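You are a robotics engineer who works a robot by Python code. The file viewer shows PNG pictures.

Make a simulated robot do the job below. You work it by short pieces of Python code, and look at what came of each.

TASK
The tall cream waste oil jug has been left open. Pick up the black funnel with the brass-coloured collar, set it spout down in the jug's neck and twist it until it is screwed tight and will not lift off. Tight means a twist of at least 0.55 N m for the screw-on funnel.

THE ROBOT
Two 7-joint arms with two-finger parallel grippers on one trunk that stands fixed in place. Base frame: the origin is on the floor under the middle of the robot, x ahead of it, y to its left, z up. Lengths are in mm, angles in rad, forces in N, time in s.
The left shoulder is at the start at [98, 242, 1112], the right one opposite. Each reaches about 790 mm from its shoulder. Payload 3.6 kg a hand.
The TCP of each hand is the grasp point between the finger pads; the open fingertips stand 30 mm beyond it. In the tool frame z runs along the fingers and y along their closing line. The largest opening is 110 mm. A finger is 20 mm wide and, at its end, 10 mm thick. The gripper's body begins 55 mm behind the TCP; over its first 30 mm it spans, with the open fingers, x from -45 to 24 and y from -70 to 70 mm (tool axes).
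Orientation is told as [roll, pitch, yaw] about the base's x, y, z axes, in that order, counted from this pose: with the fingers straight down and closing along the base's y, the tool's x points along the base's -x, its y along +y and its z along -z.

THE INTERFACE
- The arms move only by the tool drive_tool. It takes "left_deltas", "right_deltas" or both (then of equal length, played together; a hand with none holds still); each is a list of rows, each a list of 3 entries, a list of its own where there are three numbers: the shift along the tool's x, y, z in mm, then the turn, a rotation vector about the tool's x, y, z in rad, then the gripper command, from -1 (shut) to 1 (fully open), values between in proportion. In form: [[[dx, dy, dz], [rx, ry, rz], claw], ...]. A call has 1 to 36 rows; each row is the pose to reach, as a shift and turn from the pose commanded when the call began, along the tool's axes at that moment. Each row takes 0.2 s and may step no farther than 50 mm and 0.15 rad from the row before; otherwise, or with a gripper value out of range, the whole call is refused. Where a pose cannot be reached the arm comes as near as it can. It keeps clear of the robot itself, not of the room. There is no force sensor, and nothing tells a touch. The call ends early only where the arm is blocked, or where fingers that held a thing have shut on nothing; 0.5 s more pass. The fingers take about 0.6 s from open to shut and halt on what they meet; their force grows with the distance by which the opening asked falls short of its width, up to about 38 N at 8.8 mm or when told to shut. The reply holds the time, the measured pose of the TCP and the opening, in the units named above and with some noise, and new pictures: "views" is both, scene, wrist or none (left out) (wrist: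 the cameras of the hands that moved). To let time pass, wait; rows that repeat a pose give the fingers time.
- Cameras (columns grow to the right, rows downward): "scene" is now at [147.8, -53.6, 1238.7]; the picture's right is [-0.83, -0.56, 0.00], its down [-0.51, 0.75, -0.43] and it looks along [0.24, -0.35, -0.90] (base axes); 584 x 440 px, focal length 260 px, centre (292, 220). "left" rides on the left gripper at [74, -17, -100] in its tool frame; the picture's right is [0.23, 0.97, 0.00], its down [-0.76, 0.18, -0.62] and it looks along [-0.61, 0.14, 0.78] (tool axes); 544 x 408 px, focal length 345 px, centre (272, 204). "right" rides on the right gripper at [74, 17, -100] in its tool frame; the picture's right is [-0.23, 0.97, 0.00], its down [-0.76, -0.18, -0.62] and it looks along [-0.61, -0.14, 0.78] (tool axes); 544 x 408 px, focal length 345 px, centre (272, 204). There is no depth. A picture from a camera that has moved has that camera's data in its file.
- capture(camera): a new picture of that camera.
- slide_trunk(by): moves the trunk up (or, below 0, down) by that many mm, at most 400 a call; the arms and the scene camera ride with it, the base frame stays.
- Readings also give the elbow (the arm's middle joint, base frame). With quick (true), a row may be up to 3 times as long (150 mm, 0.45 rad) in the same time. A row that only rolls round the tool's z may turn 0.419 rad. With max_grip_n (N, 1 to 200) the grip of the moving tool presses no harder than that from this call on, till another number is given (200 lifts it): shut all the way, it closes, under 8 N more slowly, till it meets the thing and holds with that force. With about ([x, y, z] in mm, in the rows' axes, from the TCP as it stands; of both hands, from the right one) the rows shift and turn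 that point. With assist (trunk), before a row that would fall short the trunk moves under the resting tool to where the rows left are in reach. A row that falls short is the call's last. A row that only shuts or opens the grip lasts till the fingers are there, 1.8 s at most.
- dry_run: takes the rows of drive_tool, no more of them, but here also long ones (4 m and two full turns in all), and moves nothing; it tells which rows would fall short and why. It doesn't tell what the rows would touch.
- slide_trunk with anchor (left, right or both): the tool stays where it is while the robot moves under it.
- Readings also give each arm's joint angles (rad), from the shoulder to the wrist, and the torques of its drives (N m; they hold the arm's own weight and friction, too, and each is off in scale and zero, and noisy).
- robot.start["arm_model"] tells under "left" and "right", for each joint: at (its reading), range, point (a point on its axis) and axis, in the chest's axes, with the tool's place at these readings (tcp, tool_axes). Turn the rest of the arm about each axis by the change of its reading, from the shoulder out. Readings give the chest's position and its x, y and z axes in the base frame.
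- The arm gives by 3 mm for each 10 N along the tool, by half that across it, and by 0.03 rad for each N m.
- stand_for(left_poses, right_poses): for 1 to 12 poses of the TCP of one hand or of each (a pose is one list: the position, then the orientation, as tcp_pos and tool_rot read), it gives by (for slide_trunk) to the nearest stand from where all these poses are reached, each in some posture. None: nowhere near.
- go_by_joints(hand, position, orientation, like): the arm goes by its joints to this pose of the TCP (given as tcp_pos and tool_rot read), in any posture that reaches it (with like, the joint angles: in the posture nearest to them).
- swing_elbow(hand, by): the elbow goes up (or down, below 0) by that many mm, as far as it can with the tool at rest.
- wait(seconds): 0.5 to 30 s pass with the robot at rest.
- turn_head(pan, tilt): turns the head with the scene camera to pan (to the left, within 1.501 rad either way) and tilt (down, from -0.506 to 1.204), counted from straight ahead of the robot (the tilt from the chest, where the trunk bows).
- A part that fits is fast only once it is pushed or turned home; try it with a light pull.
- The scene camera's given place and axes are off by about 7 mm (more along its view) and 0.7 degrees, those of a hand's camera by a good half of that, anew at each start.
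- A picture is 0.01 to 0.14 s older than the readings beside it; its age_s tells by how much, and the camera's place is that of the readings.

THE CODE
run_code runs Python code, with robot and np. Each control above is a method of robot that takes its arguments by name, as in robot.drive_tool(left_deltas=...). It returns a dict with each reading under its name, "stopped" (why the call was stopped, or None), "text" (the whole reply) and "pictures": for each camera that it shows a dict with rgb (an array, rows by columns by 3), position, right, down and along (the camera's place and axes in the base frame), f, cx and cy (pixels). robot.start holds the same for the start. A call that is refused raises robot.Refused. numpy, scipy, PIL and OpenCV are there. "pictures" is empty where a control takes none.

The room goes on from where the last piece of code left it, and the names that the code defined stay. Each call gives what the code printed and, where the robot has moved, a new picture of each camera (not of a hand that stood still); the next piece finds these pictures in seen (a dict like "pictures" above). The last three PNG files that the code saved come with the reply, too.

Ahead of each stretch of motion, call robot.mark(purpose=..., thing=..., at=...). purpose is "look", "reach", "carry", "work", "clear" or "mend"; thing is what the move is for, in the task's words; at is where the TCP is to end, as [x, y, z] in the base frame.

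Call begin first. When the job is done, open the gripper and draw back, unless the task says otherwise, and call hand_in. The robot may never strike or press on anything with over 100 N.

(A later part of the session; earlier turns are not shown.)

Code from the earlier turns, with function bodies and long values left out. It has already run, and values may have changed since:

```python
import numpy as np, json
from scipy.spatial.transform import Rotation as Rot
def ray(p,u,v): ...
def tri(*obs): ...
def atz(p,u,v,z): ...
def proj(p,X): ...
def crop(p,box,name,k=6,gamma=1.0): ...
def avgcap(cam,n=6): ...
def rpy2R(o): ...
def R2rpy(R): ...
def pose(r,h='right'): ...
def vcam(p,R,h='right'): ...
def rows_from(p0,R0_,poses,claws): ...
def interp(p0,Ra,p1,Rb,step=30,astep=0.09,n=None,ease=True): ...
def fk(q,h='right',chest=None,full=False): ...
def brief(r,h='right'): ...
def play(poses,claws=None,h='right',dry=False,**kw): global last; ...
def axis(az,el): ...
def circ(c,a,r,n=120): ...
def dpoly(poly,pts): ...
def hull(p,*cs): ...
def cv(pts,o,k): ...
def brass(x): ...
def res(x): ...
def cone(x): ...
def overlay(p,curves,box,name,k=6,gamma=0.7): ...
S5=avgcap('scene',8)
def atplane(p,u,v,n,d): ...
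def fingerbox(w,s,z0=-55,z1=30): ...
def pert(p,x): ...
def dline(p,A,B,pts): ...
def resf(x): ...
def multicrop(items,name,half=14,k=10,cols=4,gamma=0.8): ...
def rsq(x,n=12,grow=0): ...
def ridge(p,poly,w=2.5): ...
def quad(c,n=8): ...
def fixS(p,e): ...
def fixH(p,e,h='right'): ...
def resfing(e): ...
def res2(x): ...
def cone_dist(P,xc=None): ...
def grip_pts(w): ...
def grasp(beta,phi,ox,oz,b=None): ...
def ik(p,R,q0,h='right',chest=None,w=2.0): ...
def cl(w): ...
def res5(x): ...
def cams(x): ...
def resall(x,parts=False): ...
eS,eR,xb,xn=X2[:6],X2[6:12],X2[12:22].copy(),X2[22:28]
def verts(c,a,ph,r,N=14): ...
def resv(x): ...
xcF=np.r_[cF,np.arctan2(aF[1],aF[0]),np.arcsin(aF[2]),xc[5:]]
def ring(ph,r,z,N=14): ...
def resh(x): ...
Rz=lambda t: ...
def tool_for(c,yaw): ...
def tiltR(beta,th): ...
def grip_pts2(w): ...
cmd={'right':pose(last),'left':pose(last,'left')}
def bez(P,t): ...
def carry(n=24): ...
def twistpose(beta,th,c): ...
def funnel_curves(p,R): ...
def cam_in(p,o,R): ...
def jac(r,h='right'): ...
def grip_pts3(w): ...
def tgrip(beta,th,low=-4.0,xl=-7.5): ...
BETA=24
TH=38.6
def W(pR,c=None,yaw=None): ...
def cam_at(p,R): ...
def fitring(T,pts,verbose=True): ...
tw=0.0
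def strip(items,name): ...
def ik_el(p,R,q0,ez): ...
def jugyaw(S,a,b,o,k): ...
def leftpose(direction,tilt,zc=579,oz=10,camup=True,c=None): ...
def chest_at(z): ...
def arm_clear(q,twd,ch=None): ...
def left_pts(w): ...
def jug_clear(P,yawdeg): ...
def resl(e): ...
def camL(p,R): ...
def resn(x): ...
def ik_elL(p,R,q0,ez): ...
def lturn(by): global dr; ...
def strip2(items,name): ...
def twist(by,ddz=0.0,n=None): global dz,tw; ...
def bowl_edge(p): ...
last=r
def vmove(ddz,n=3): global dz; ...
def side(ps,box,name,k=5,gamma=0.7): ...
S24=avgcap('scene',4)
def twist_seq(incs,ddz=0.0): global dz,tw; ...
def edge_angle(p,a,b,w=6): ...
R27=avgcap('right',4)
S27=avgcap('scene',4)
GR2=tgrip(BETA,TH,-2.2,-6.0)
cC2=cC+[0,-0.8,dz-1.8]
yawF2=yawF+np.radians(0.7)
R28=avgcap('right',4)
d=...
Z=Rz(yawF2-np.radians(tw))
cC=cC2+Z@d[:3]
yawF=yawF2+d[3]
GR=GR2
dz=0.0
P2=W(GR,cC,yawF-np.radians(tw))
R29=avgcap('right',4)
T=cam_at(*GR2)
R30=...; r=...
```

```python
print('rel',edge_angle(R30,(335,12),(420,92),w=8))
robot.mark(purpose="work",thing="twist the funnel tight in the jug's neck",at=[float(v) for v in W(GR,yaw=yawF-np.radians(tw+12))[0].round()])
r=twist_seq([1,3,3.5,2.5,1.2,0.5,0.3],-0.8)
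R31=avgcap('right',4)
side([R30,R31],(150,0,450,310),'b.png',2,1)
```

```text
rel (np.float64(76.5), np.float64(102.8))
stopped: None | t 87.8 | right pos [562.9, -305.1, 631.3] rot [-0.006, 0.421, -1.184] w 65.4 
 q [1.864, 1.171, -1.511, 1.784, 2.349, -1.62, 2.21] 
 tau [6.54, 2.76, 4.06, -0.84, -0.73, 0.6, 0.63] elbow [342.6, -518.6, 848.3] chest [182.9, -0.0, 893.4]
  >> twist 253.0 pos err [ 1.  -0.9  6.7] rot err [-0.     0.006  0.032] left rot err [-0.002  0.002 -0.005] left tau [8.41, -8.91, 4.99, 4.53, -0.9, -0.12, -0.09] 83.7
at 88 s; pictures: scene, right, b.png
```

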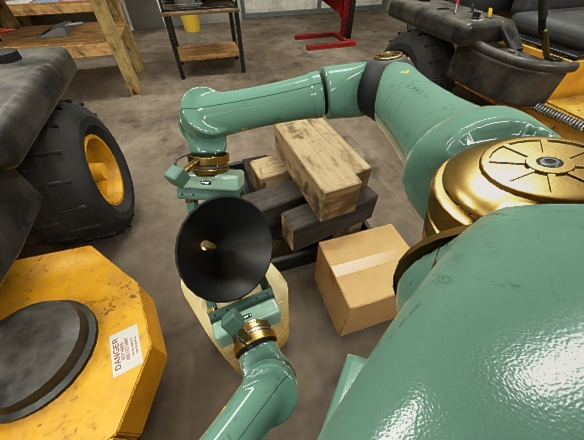

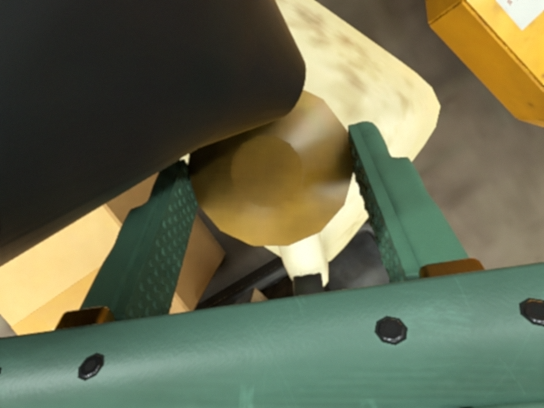

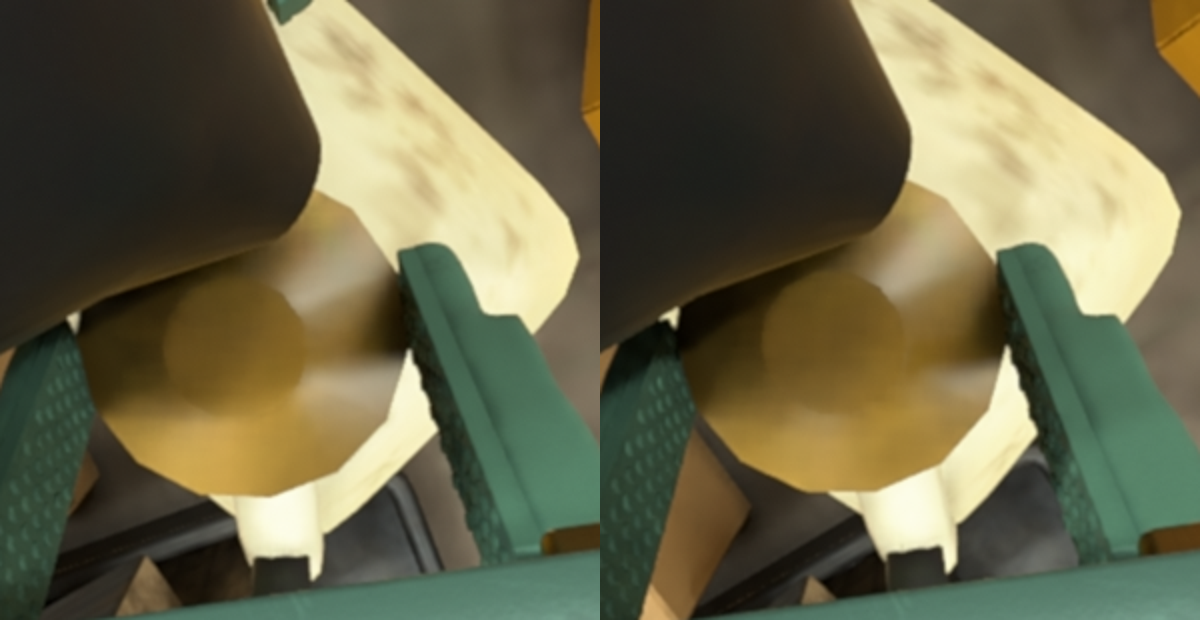

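```python
print('rel',edge_angle(R31,(330,10),(415,72),w=8))
robot.mark(purpose="work",thing="light pull on the tightened funnel",at=[float(v) for v in (cmd['right'][0]+[0,0,8.5]).round()])
r=vmove(8.5,4)
R32=avgcap('right',4);S32=avgcap('scene',4);print('rel',edge_angle(R32,(330,10),(415,72),w=8),(bowl_edge(R32)-bowl_edge(R31)).round(1),(bowl_edge(R31)-bowl_edge(R29)).round(1))
side([R31,R32],(150,0,450,310),'b.png',2,1)
Zf=Rz(yawF-np.radians(tw-2));cw=np.array([558.6,-296,603.5])
pr,Rr=cmd['right'];pl0,Rl0=cmd['left'];n=12
prE=pr-130*Rr[:,2]+np.array([-10,-45,0]);plE=np.array([385,-150,585.]);RlE=leftpose(140,25)[1]
psR=[(pr+[0,0,-3],Rr)]*2+interp(pr+[0,0,-3],Rr,prE,Rr,n=n-2)
psL=[]
for i in range(1,n+1):
    t=i/n;t=0.5*t+0.5*(3*t*t-2*t**3);psL.append((bez([pl0,pl0-70*Rl0[:,2],plE],t),Rl0@Rot.from_rotvec(Rot.from_matrix(Rl0.T@RlE).as_rotvec()*t*t).as_matrix()))
q=last['left_joint angles']
for a,b in zip(psR,psL):
    q,e=ik(*b,q,'left')
    print('R',[round(cone_dist((g@a[1].T+a[0]-cw)@Zf,xcF).min()) for g in grip_pts3(86)],'L',[round(cone_dist((g@b[1].T+b[0]-cw)@Zf,xcF).min()) for g in left_pts(100)],fk(q,'left',None,True)[2][3].round(),round(e,1))
cR=[-1,cl(80)]+list(np.linspace(cl(84),1,n-2));cL=list(np.linspace(cl(88),1,n))
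print(robot.dry_run(right_deltas=rows_from(*cmd['right'],psR,cR),left_deltas=rows_from(*cmd['left'],psL,cL))['text'])
```

```text
rel (np.float64(83.8), np.float64(104.9))
stopped: None | t 88.8 | right pos [561.5, -307.2, 632.6] rot [-0.004, 0.418, -1.214] w 65.3 
 q [1.866, 1.187, -1.51, 1.803, 2.337, -1.604, 2.234] 
 tau [14.21, 1.79, 9.67, 1.13, 0.82, 0.76, -0.09] elbow [341.1, -520.1, 849.5] chest [185.1, -0.6, 891.7]
stopped: None | t 88.8 | left pos [489.4, -244.9, 568.4] rot [0.086, 1.534, 2.563] w 83.7 
 q [1.168, -0.192, -1.799, 1.389, 1.85, 1.285, 1.34] 
 tau [8.92, -7.84, 4.55, 4.87, -0.81, -0.07, -0.09] elbow [372.4, 153.6, 635.8] chest [185.1, -0.6, 891.7]
dz 1.7000000000000002 pos err [-0.4 -3.  -0.5]
rel (np.float64(83.9), np.float64(105.0)) [ 0.   0.   0.  -0.  -0.2] [-5.7 -5.1 -4.5 -4.2 -3.4]
R [12, 5, 16, 27] L [23, 11, 31, 34] [372. 159. 632.] 0.0
R [12, 5, 16, 27] L [22, 17, 39, 43] [371. 165. 629.] 0.0
R [14, 11, 21, 34] L [22, 25, 50, 54] [369. 172. 626.] 0.0
R [17, 21, 30, 44] L [22, 36, 61, 66] [367. 181. 622.] 0.0
R [20, 34, 42, 58] L [22, 48, 73, 79] [364. 189. 619.] 0.0
R [25, 50, 57, 74] L [22, 60, 85, 92] [362. 198. 616.] 0.0
R [32, 67, 74, 92] L [25, 72, 97, 104] [360. 206. 614.] 0.0
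R [40, 85, 92, 110] L [32, 84, 107, 115] [358. 213. 612.] 0.0
R [51, 102, 109, 128] L [41, 95, 116, 126] [357. 218. 611.] 0.0
R [62, 118, 124, 143] L [50, 104, 123, 134] [356. 222. 610.] 0.0
R [72, 131, 137, 156] L [58, 112, 129, 141] [355. 225. 609.] 0.0
R [80, 140, 147, 166] L [64, 117, 133, 146] [355. 226. 609.] 0.0
left hand would fall short: row 9, 10, 11, 12 (row 9: the arm would meet the robot's body; short by 7.0 mm and 0.035 rad; the last pose is in reach with the trunk moved by 50.0 mm; with assist the robot looks for a place from which the rows are in reach)
at 89 s; pictures: scene, b.png
```

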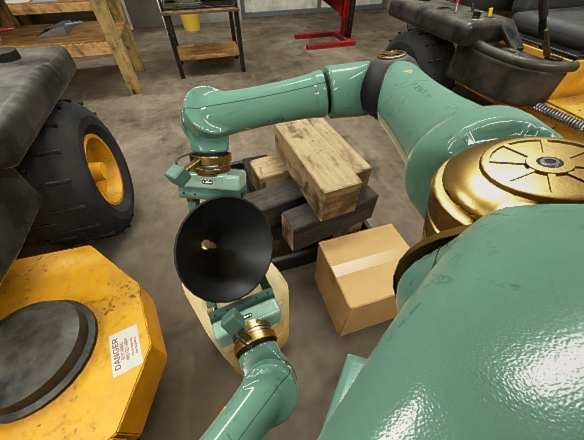

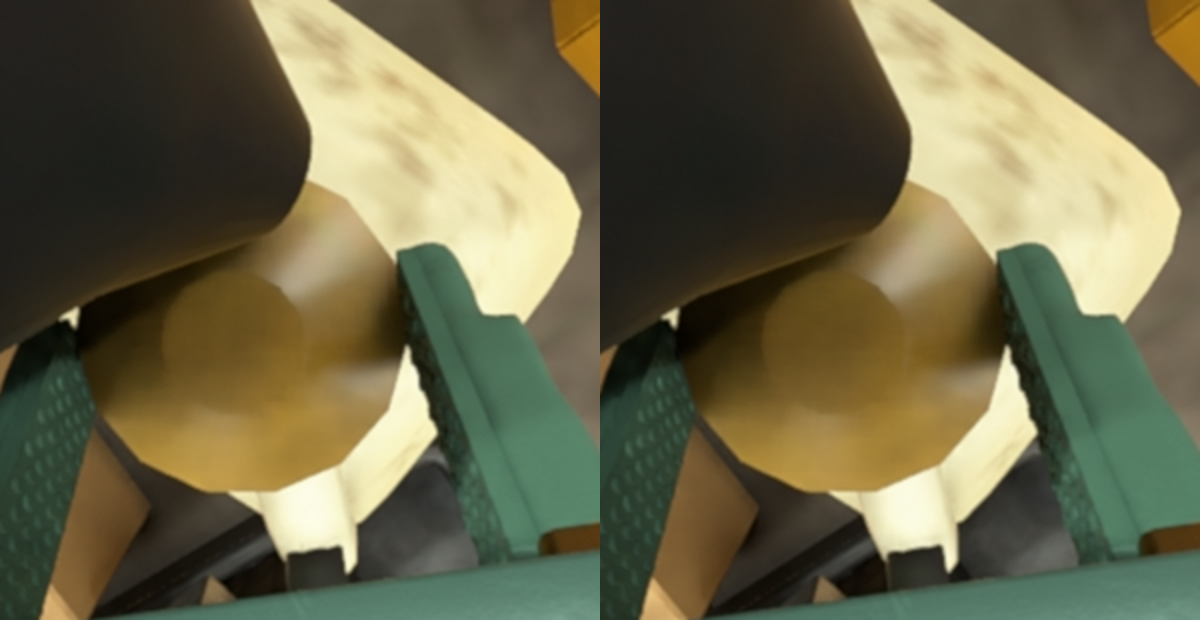

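```python
for plE,dE,tE in (([415,-125,590],130,35),([400,-130,590],135,45),([395,-125,590],138,55)):
    plE=np.array(plE,float);RlE=leftpose(dE,tE)[1];psL=[]
    for i in range(1,n+1):
        t=i/n;t=0.5*t+0.5*(3*t*t-2*t**3);psL.append((bez([pl0,pl0-70*Rl0[:,2]-[0,0,5],plE],t),Rl0@Rot.from_rotvec(Rot.from_matrix(Rl0.T@RlE).as_rotvec()*t**1.5).as_matrix()))
    q=last['left_joint angles'];print(plE,dE,tE)
    for b in psL:
        q,e=ik(*b,q,'left');G=[g@b[1].T+b[0] for g in left_pts(100)]
        print(' L',[round(cone_dist((g-cw)@Zf,xcF).min()) for g in G],round(jug_clear(np.vstack(G),157)),fk(q,'left',None,True)[2][3].round(),q.round(2),round(e,1))
    r=robot.dry_run(right_deltas=rows_from(*cmd['right'],psR,cR),left_deltas=rows_from(*cmd['left'],psL,cL));print(r['text'])
    if 'every row' in r['text']: break
```

```text
[ 415. -125.  590.] 130 35
 L [23, 11, 30, 34] 32 [373. 159. 633.] [ 1.16 -0.17 -1.81  1.42  1.84  1.3   1.32] 0.0
 L [23, 16, 38, 42] 34 [373. 166. 630.] [ 1.15 -0.15 -1.81  1.47  1.86  1.31  1.28] 0.0
 L [23, 24, 46, 52] 38 [373. 176. 628.] [ 1.15 -0.12 -1.81  1.53  1.89  1.33  1.23] 0.0
 L [23, 33, 56, 62] 46 [375. 187. 627.] [ 1.15 -0.09 -1.81  1.61  1.93  1.35  1.17] 0.0
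 L [24, 43, 65, 73] 57 [379. 198. 627.] [ 1.16 -0.05 -1.81  1.7   1.99  1.38  1.09] 0.0
 L [25, 54, 74, 83] 68 [384. 210. 629.] [ 1.18 -0.01 -1.82  1.79  2.07  1.41  1.01] 0.0
 L [27, 64, 83, 93] 77 [391. 221. 633.] [ 1.21  0.02 -1.82  1.88  2.15  1.45  0.94] 0.0
 L [32, 74, 90, 102] 87 [398. 231. 638.] [ 1.24  0.06 -1.81  1.96  2.24  1.49  0.87] 0.0
 L [38, 83, 97, 110] 96 [407. 240. 645.] [ 1.27  0.09 -1.81  2.04  2.33  1.54  0.81] 0.0
 L [46, 91, 103, 117] 103 [415. 248. 652.] [ 1.3   0.11 -1.8   2.1   2.42  1.58  0.76] 0.0
 L [53, 98, 107, 122] 110 [422. 254. 659.] [ 1.34  0.13 -1.79  2.15  2.5   1.61  0.72] 0.0
 L [59, 103, 110, 126] 114 [428. 259. 665.] [ 1.36  0.15 -1.78  2.19  2.56  1.63  0.69] 0.0
every row is in reach
at 89 s; pictures: scene
```

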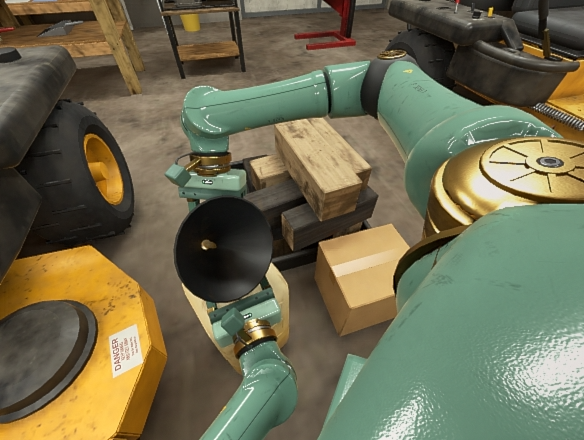

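```python
p1=pr+[-0.5,-1.5,-1.5]
psR=[(p1,Rr)]*2+interp(p1,Rr,prE,Rr,n=n-2)
cR=[cl(72),cl(82)]+list(np.linspace(cl(84),1,n-2))
robot.mark(purpose="clear",thing="funnel, screwed tight on the jug",at=[float(v) for v in prE.round()])
r=play([(p1,Rr)]*2,[-1,cl(80)])
psR=interp(p1,Rr,prE,Rr,n=n);cR=list(np.linspace(cl(83),1,n))
r=robot.drive_tool(right_deltas=rows_from(*cmd['right'],psR,cR),left_deltas=rows_from(*cmd['left'],psL,cL));last=r;print(r['text'])
S33=avgcap('scene',6);R33=avgcap('right',4);L33=avgcap('left',4)
side([S5,S33],(140,170,320,390),'a.png',4,1)
crop(R33,(130,0,430,260),'b.png',4,0.8)
```

```text
stopped: None | t 89.5 | right pos [562.1, -305.6, 632.9] rot [0.004, 0.418, -1.211] w 80.1 
 q [1.862, 1.19, -1.506, 1.805, 2.335, -1.597, 2.227] 
 tau [11.06, 2.4, 7.82, 0.73, 0.2, 0.24, -0.12] elbow [338.4, -521.6, 850.4] chest [184.6, -0.4, 892.1]
clock: 93.1
left_tcp_pos: [414.9, -124.8, 590.7]
left_tool_rot: [-0.001, 0.96, 2.269]
left_width: 110.0
left_joint angles: [1.34, 0.152, -1.759, 2.19, 2.562, 1.627, 0.67]
left_joint torques: [9.14, -4.44, 5.44, 4.62, -0.66, -0.39, -0.04]
left_elbow: [421.8, 259.2, 663.3]
right_tcp_pos: [571.9, -401.7, 753.7]
right_tool_rot: [0.001, 0.423, -1.213]
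right_width: 109.6
right_joint angles: [2.122, 1.281, -1.449, 1.588, 2.737, -2.124, 2.314]
right_joint torques: [11.01, -0.37, 7.65, -0.28, 0.29, 0.16, -0.08]
right_elbow: [315.8, -532.5, 891.2]
left joints allow a turn about the tool's z of: [1.222, -1.047]
right joints allow a turn about the tool's z of: [0.698, -5.76]
trunk travel left (down, up): [-5.0, 758.0]
chest position: [184.9, -0.3, 891.6]
chest axes: [[0.8601, 0.0001, -0.5102], [0.0, 1.0, 0.0002], [0.5102, -0.0002, 0.8601]]
head pan, tilt: [-1.098, 0.85]
at 93 s; pictures: scene, right, left, a.png, b.png
```

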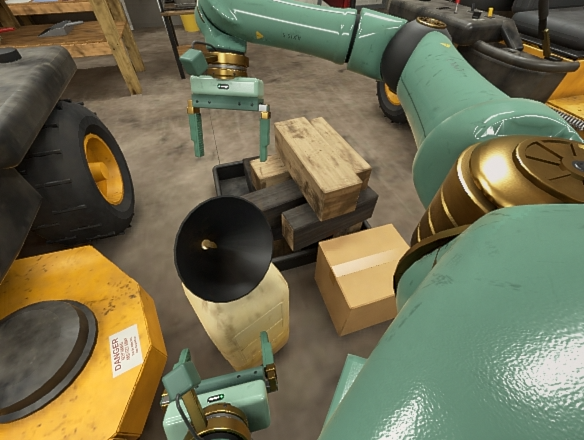

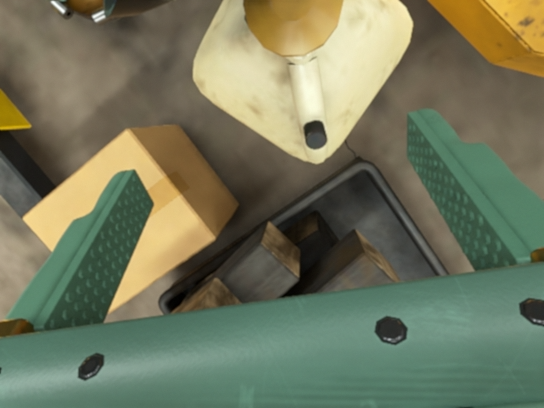

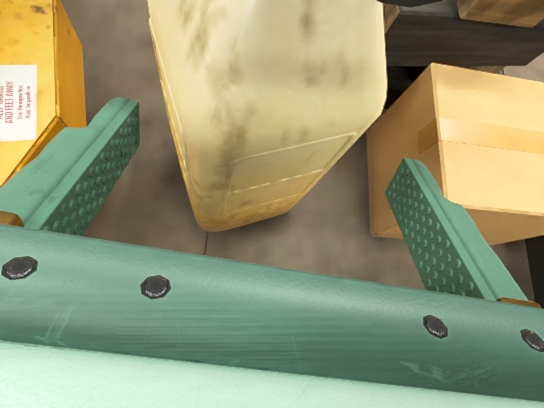

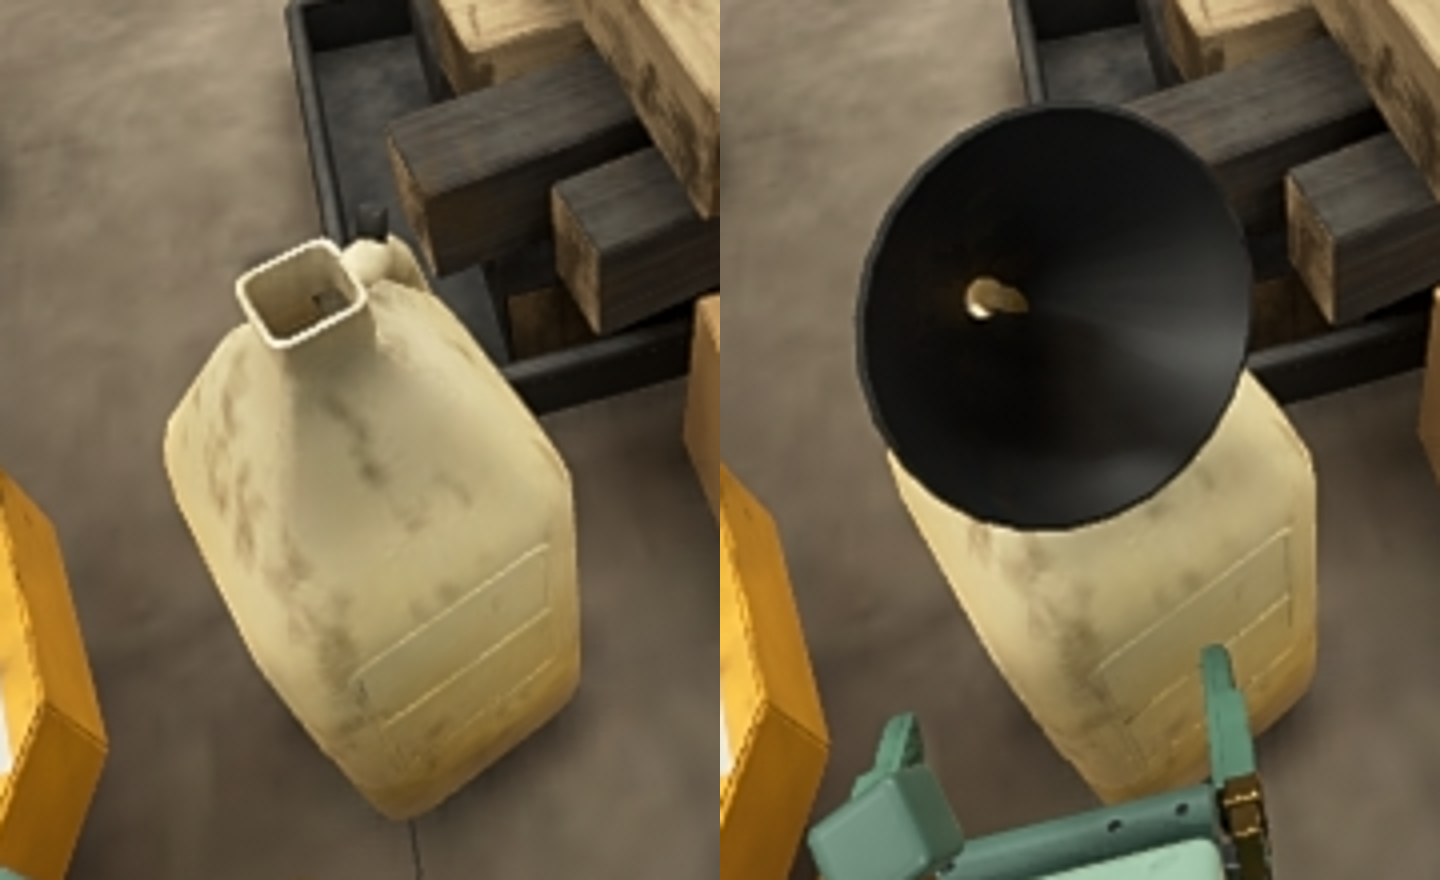

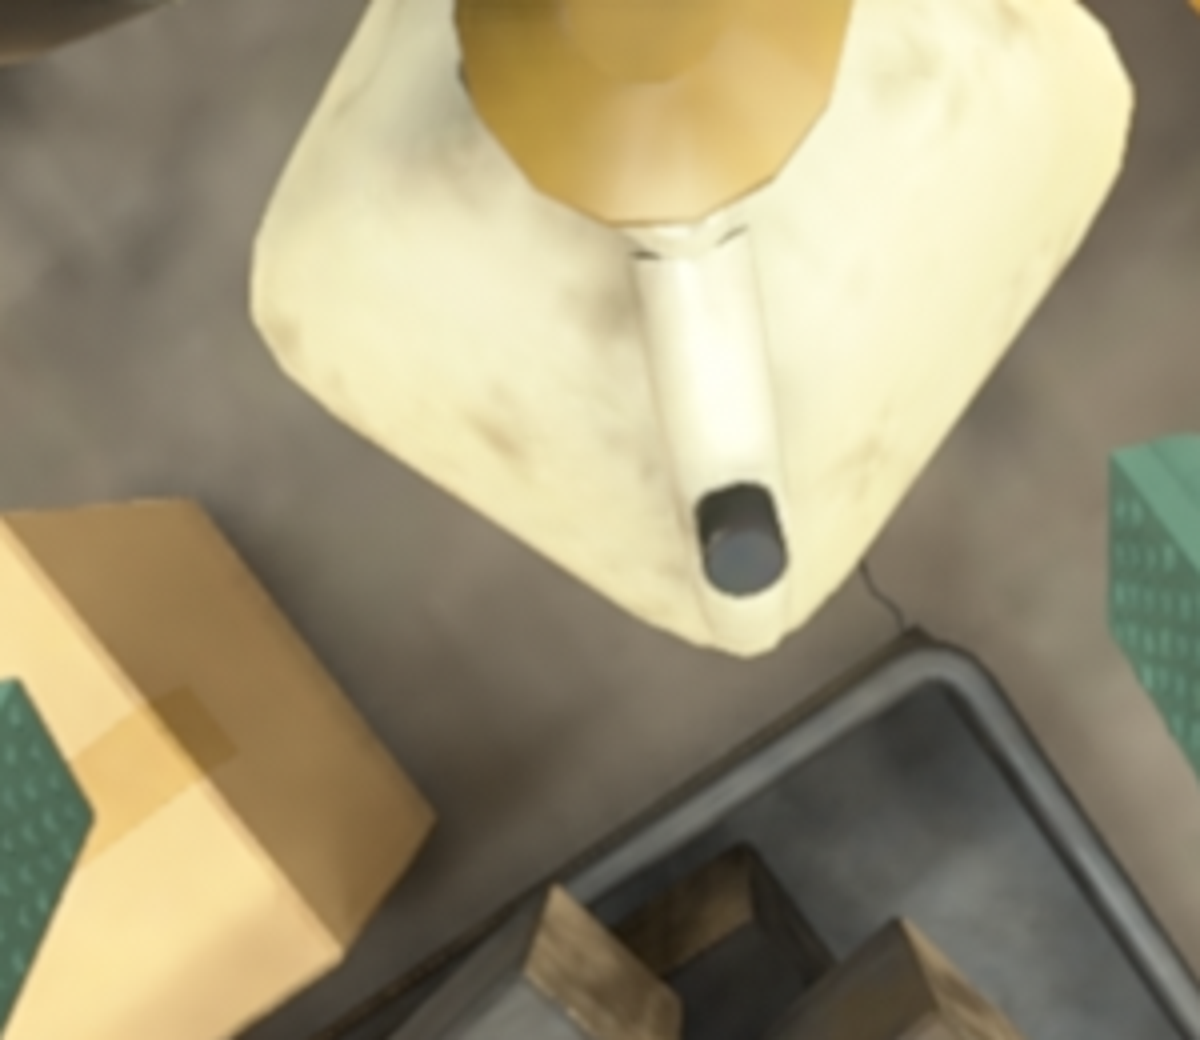

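```python
print('start',jugyaw(S5,(360,673),(542,545),(140,170),4),'end',jugyaw(S33,(1102-720,666),(1284-720,530),(140,170),4))
R33c=fixH(R33,eR);print('vent now',atz(R33c,130+745/4,558/4,552),'was [588,-389]');print('box corner',atz(R33c,130+343/4,962/4,258),'was [451,-622]')
S34=avgcap('scene',4);print('picture change',np.abs(S34['rgb'][190:380,170:300]-S33['rgb'][190:380,170:300]).mean().round(2))
```

```text
start (np.float64(-25.6), array([ 485., -273.,  300.])) end (np.float64(-23.9), array([ 483., -279.,  300.]))
vent now [ 592. -390.  552.] was [588,-389]
box corner [ 452.5 -627.6  258. ] was [451,-622]
picture change 0.39
at 93 s; pictures: none, as the robot has not moved
```

Request:
hand_in()

```text
Handed in.
```

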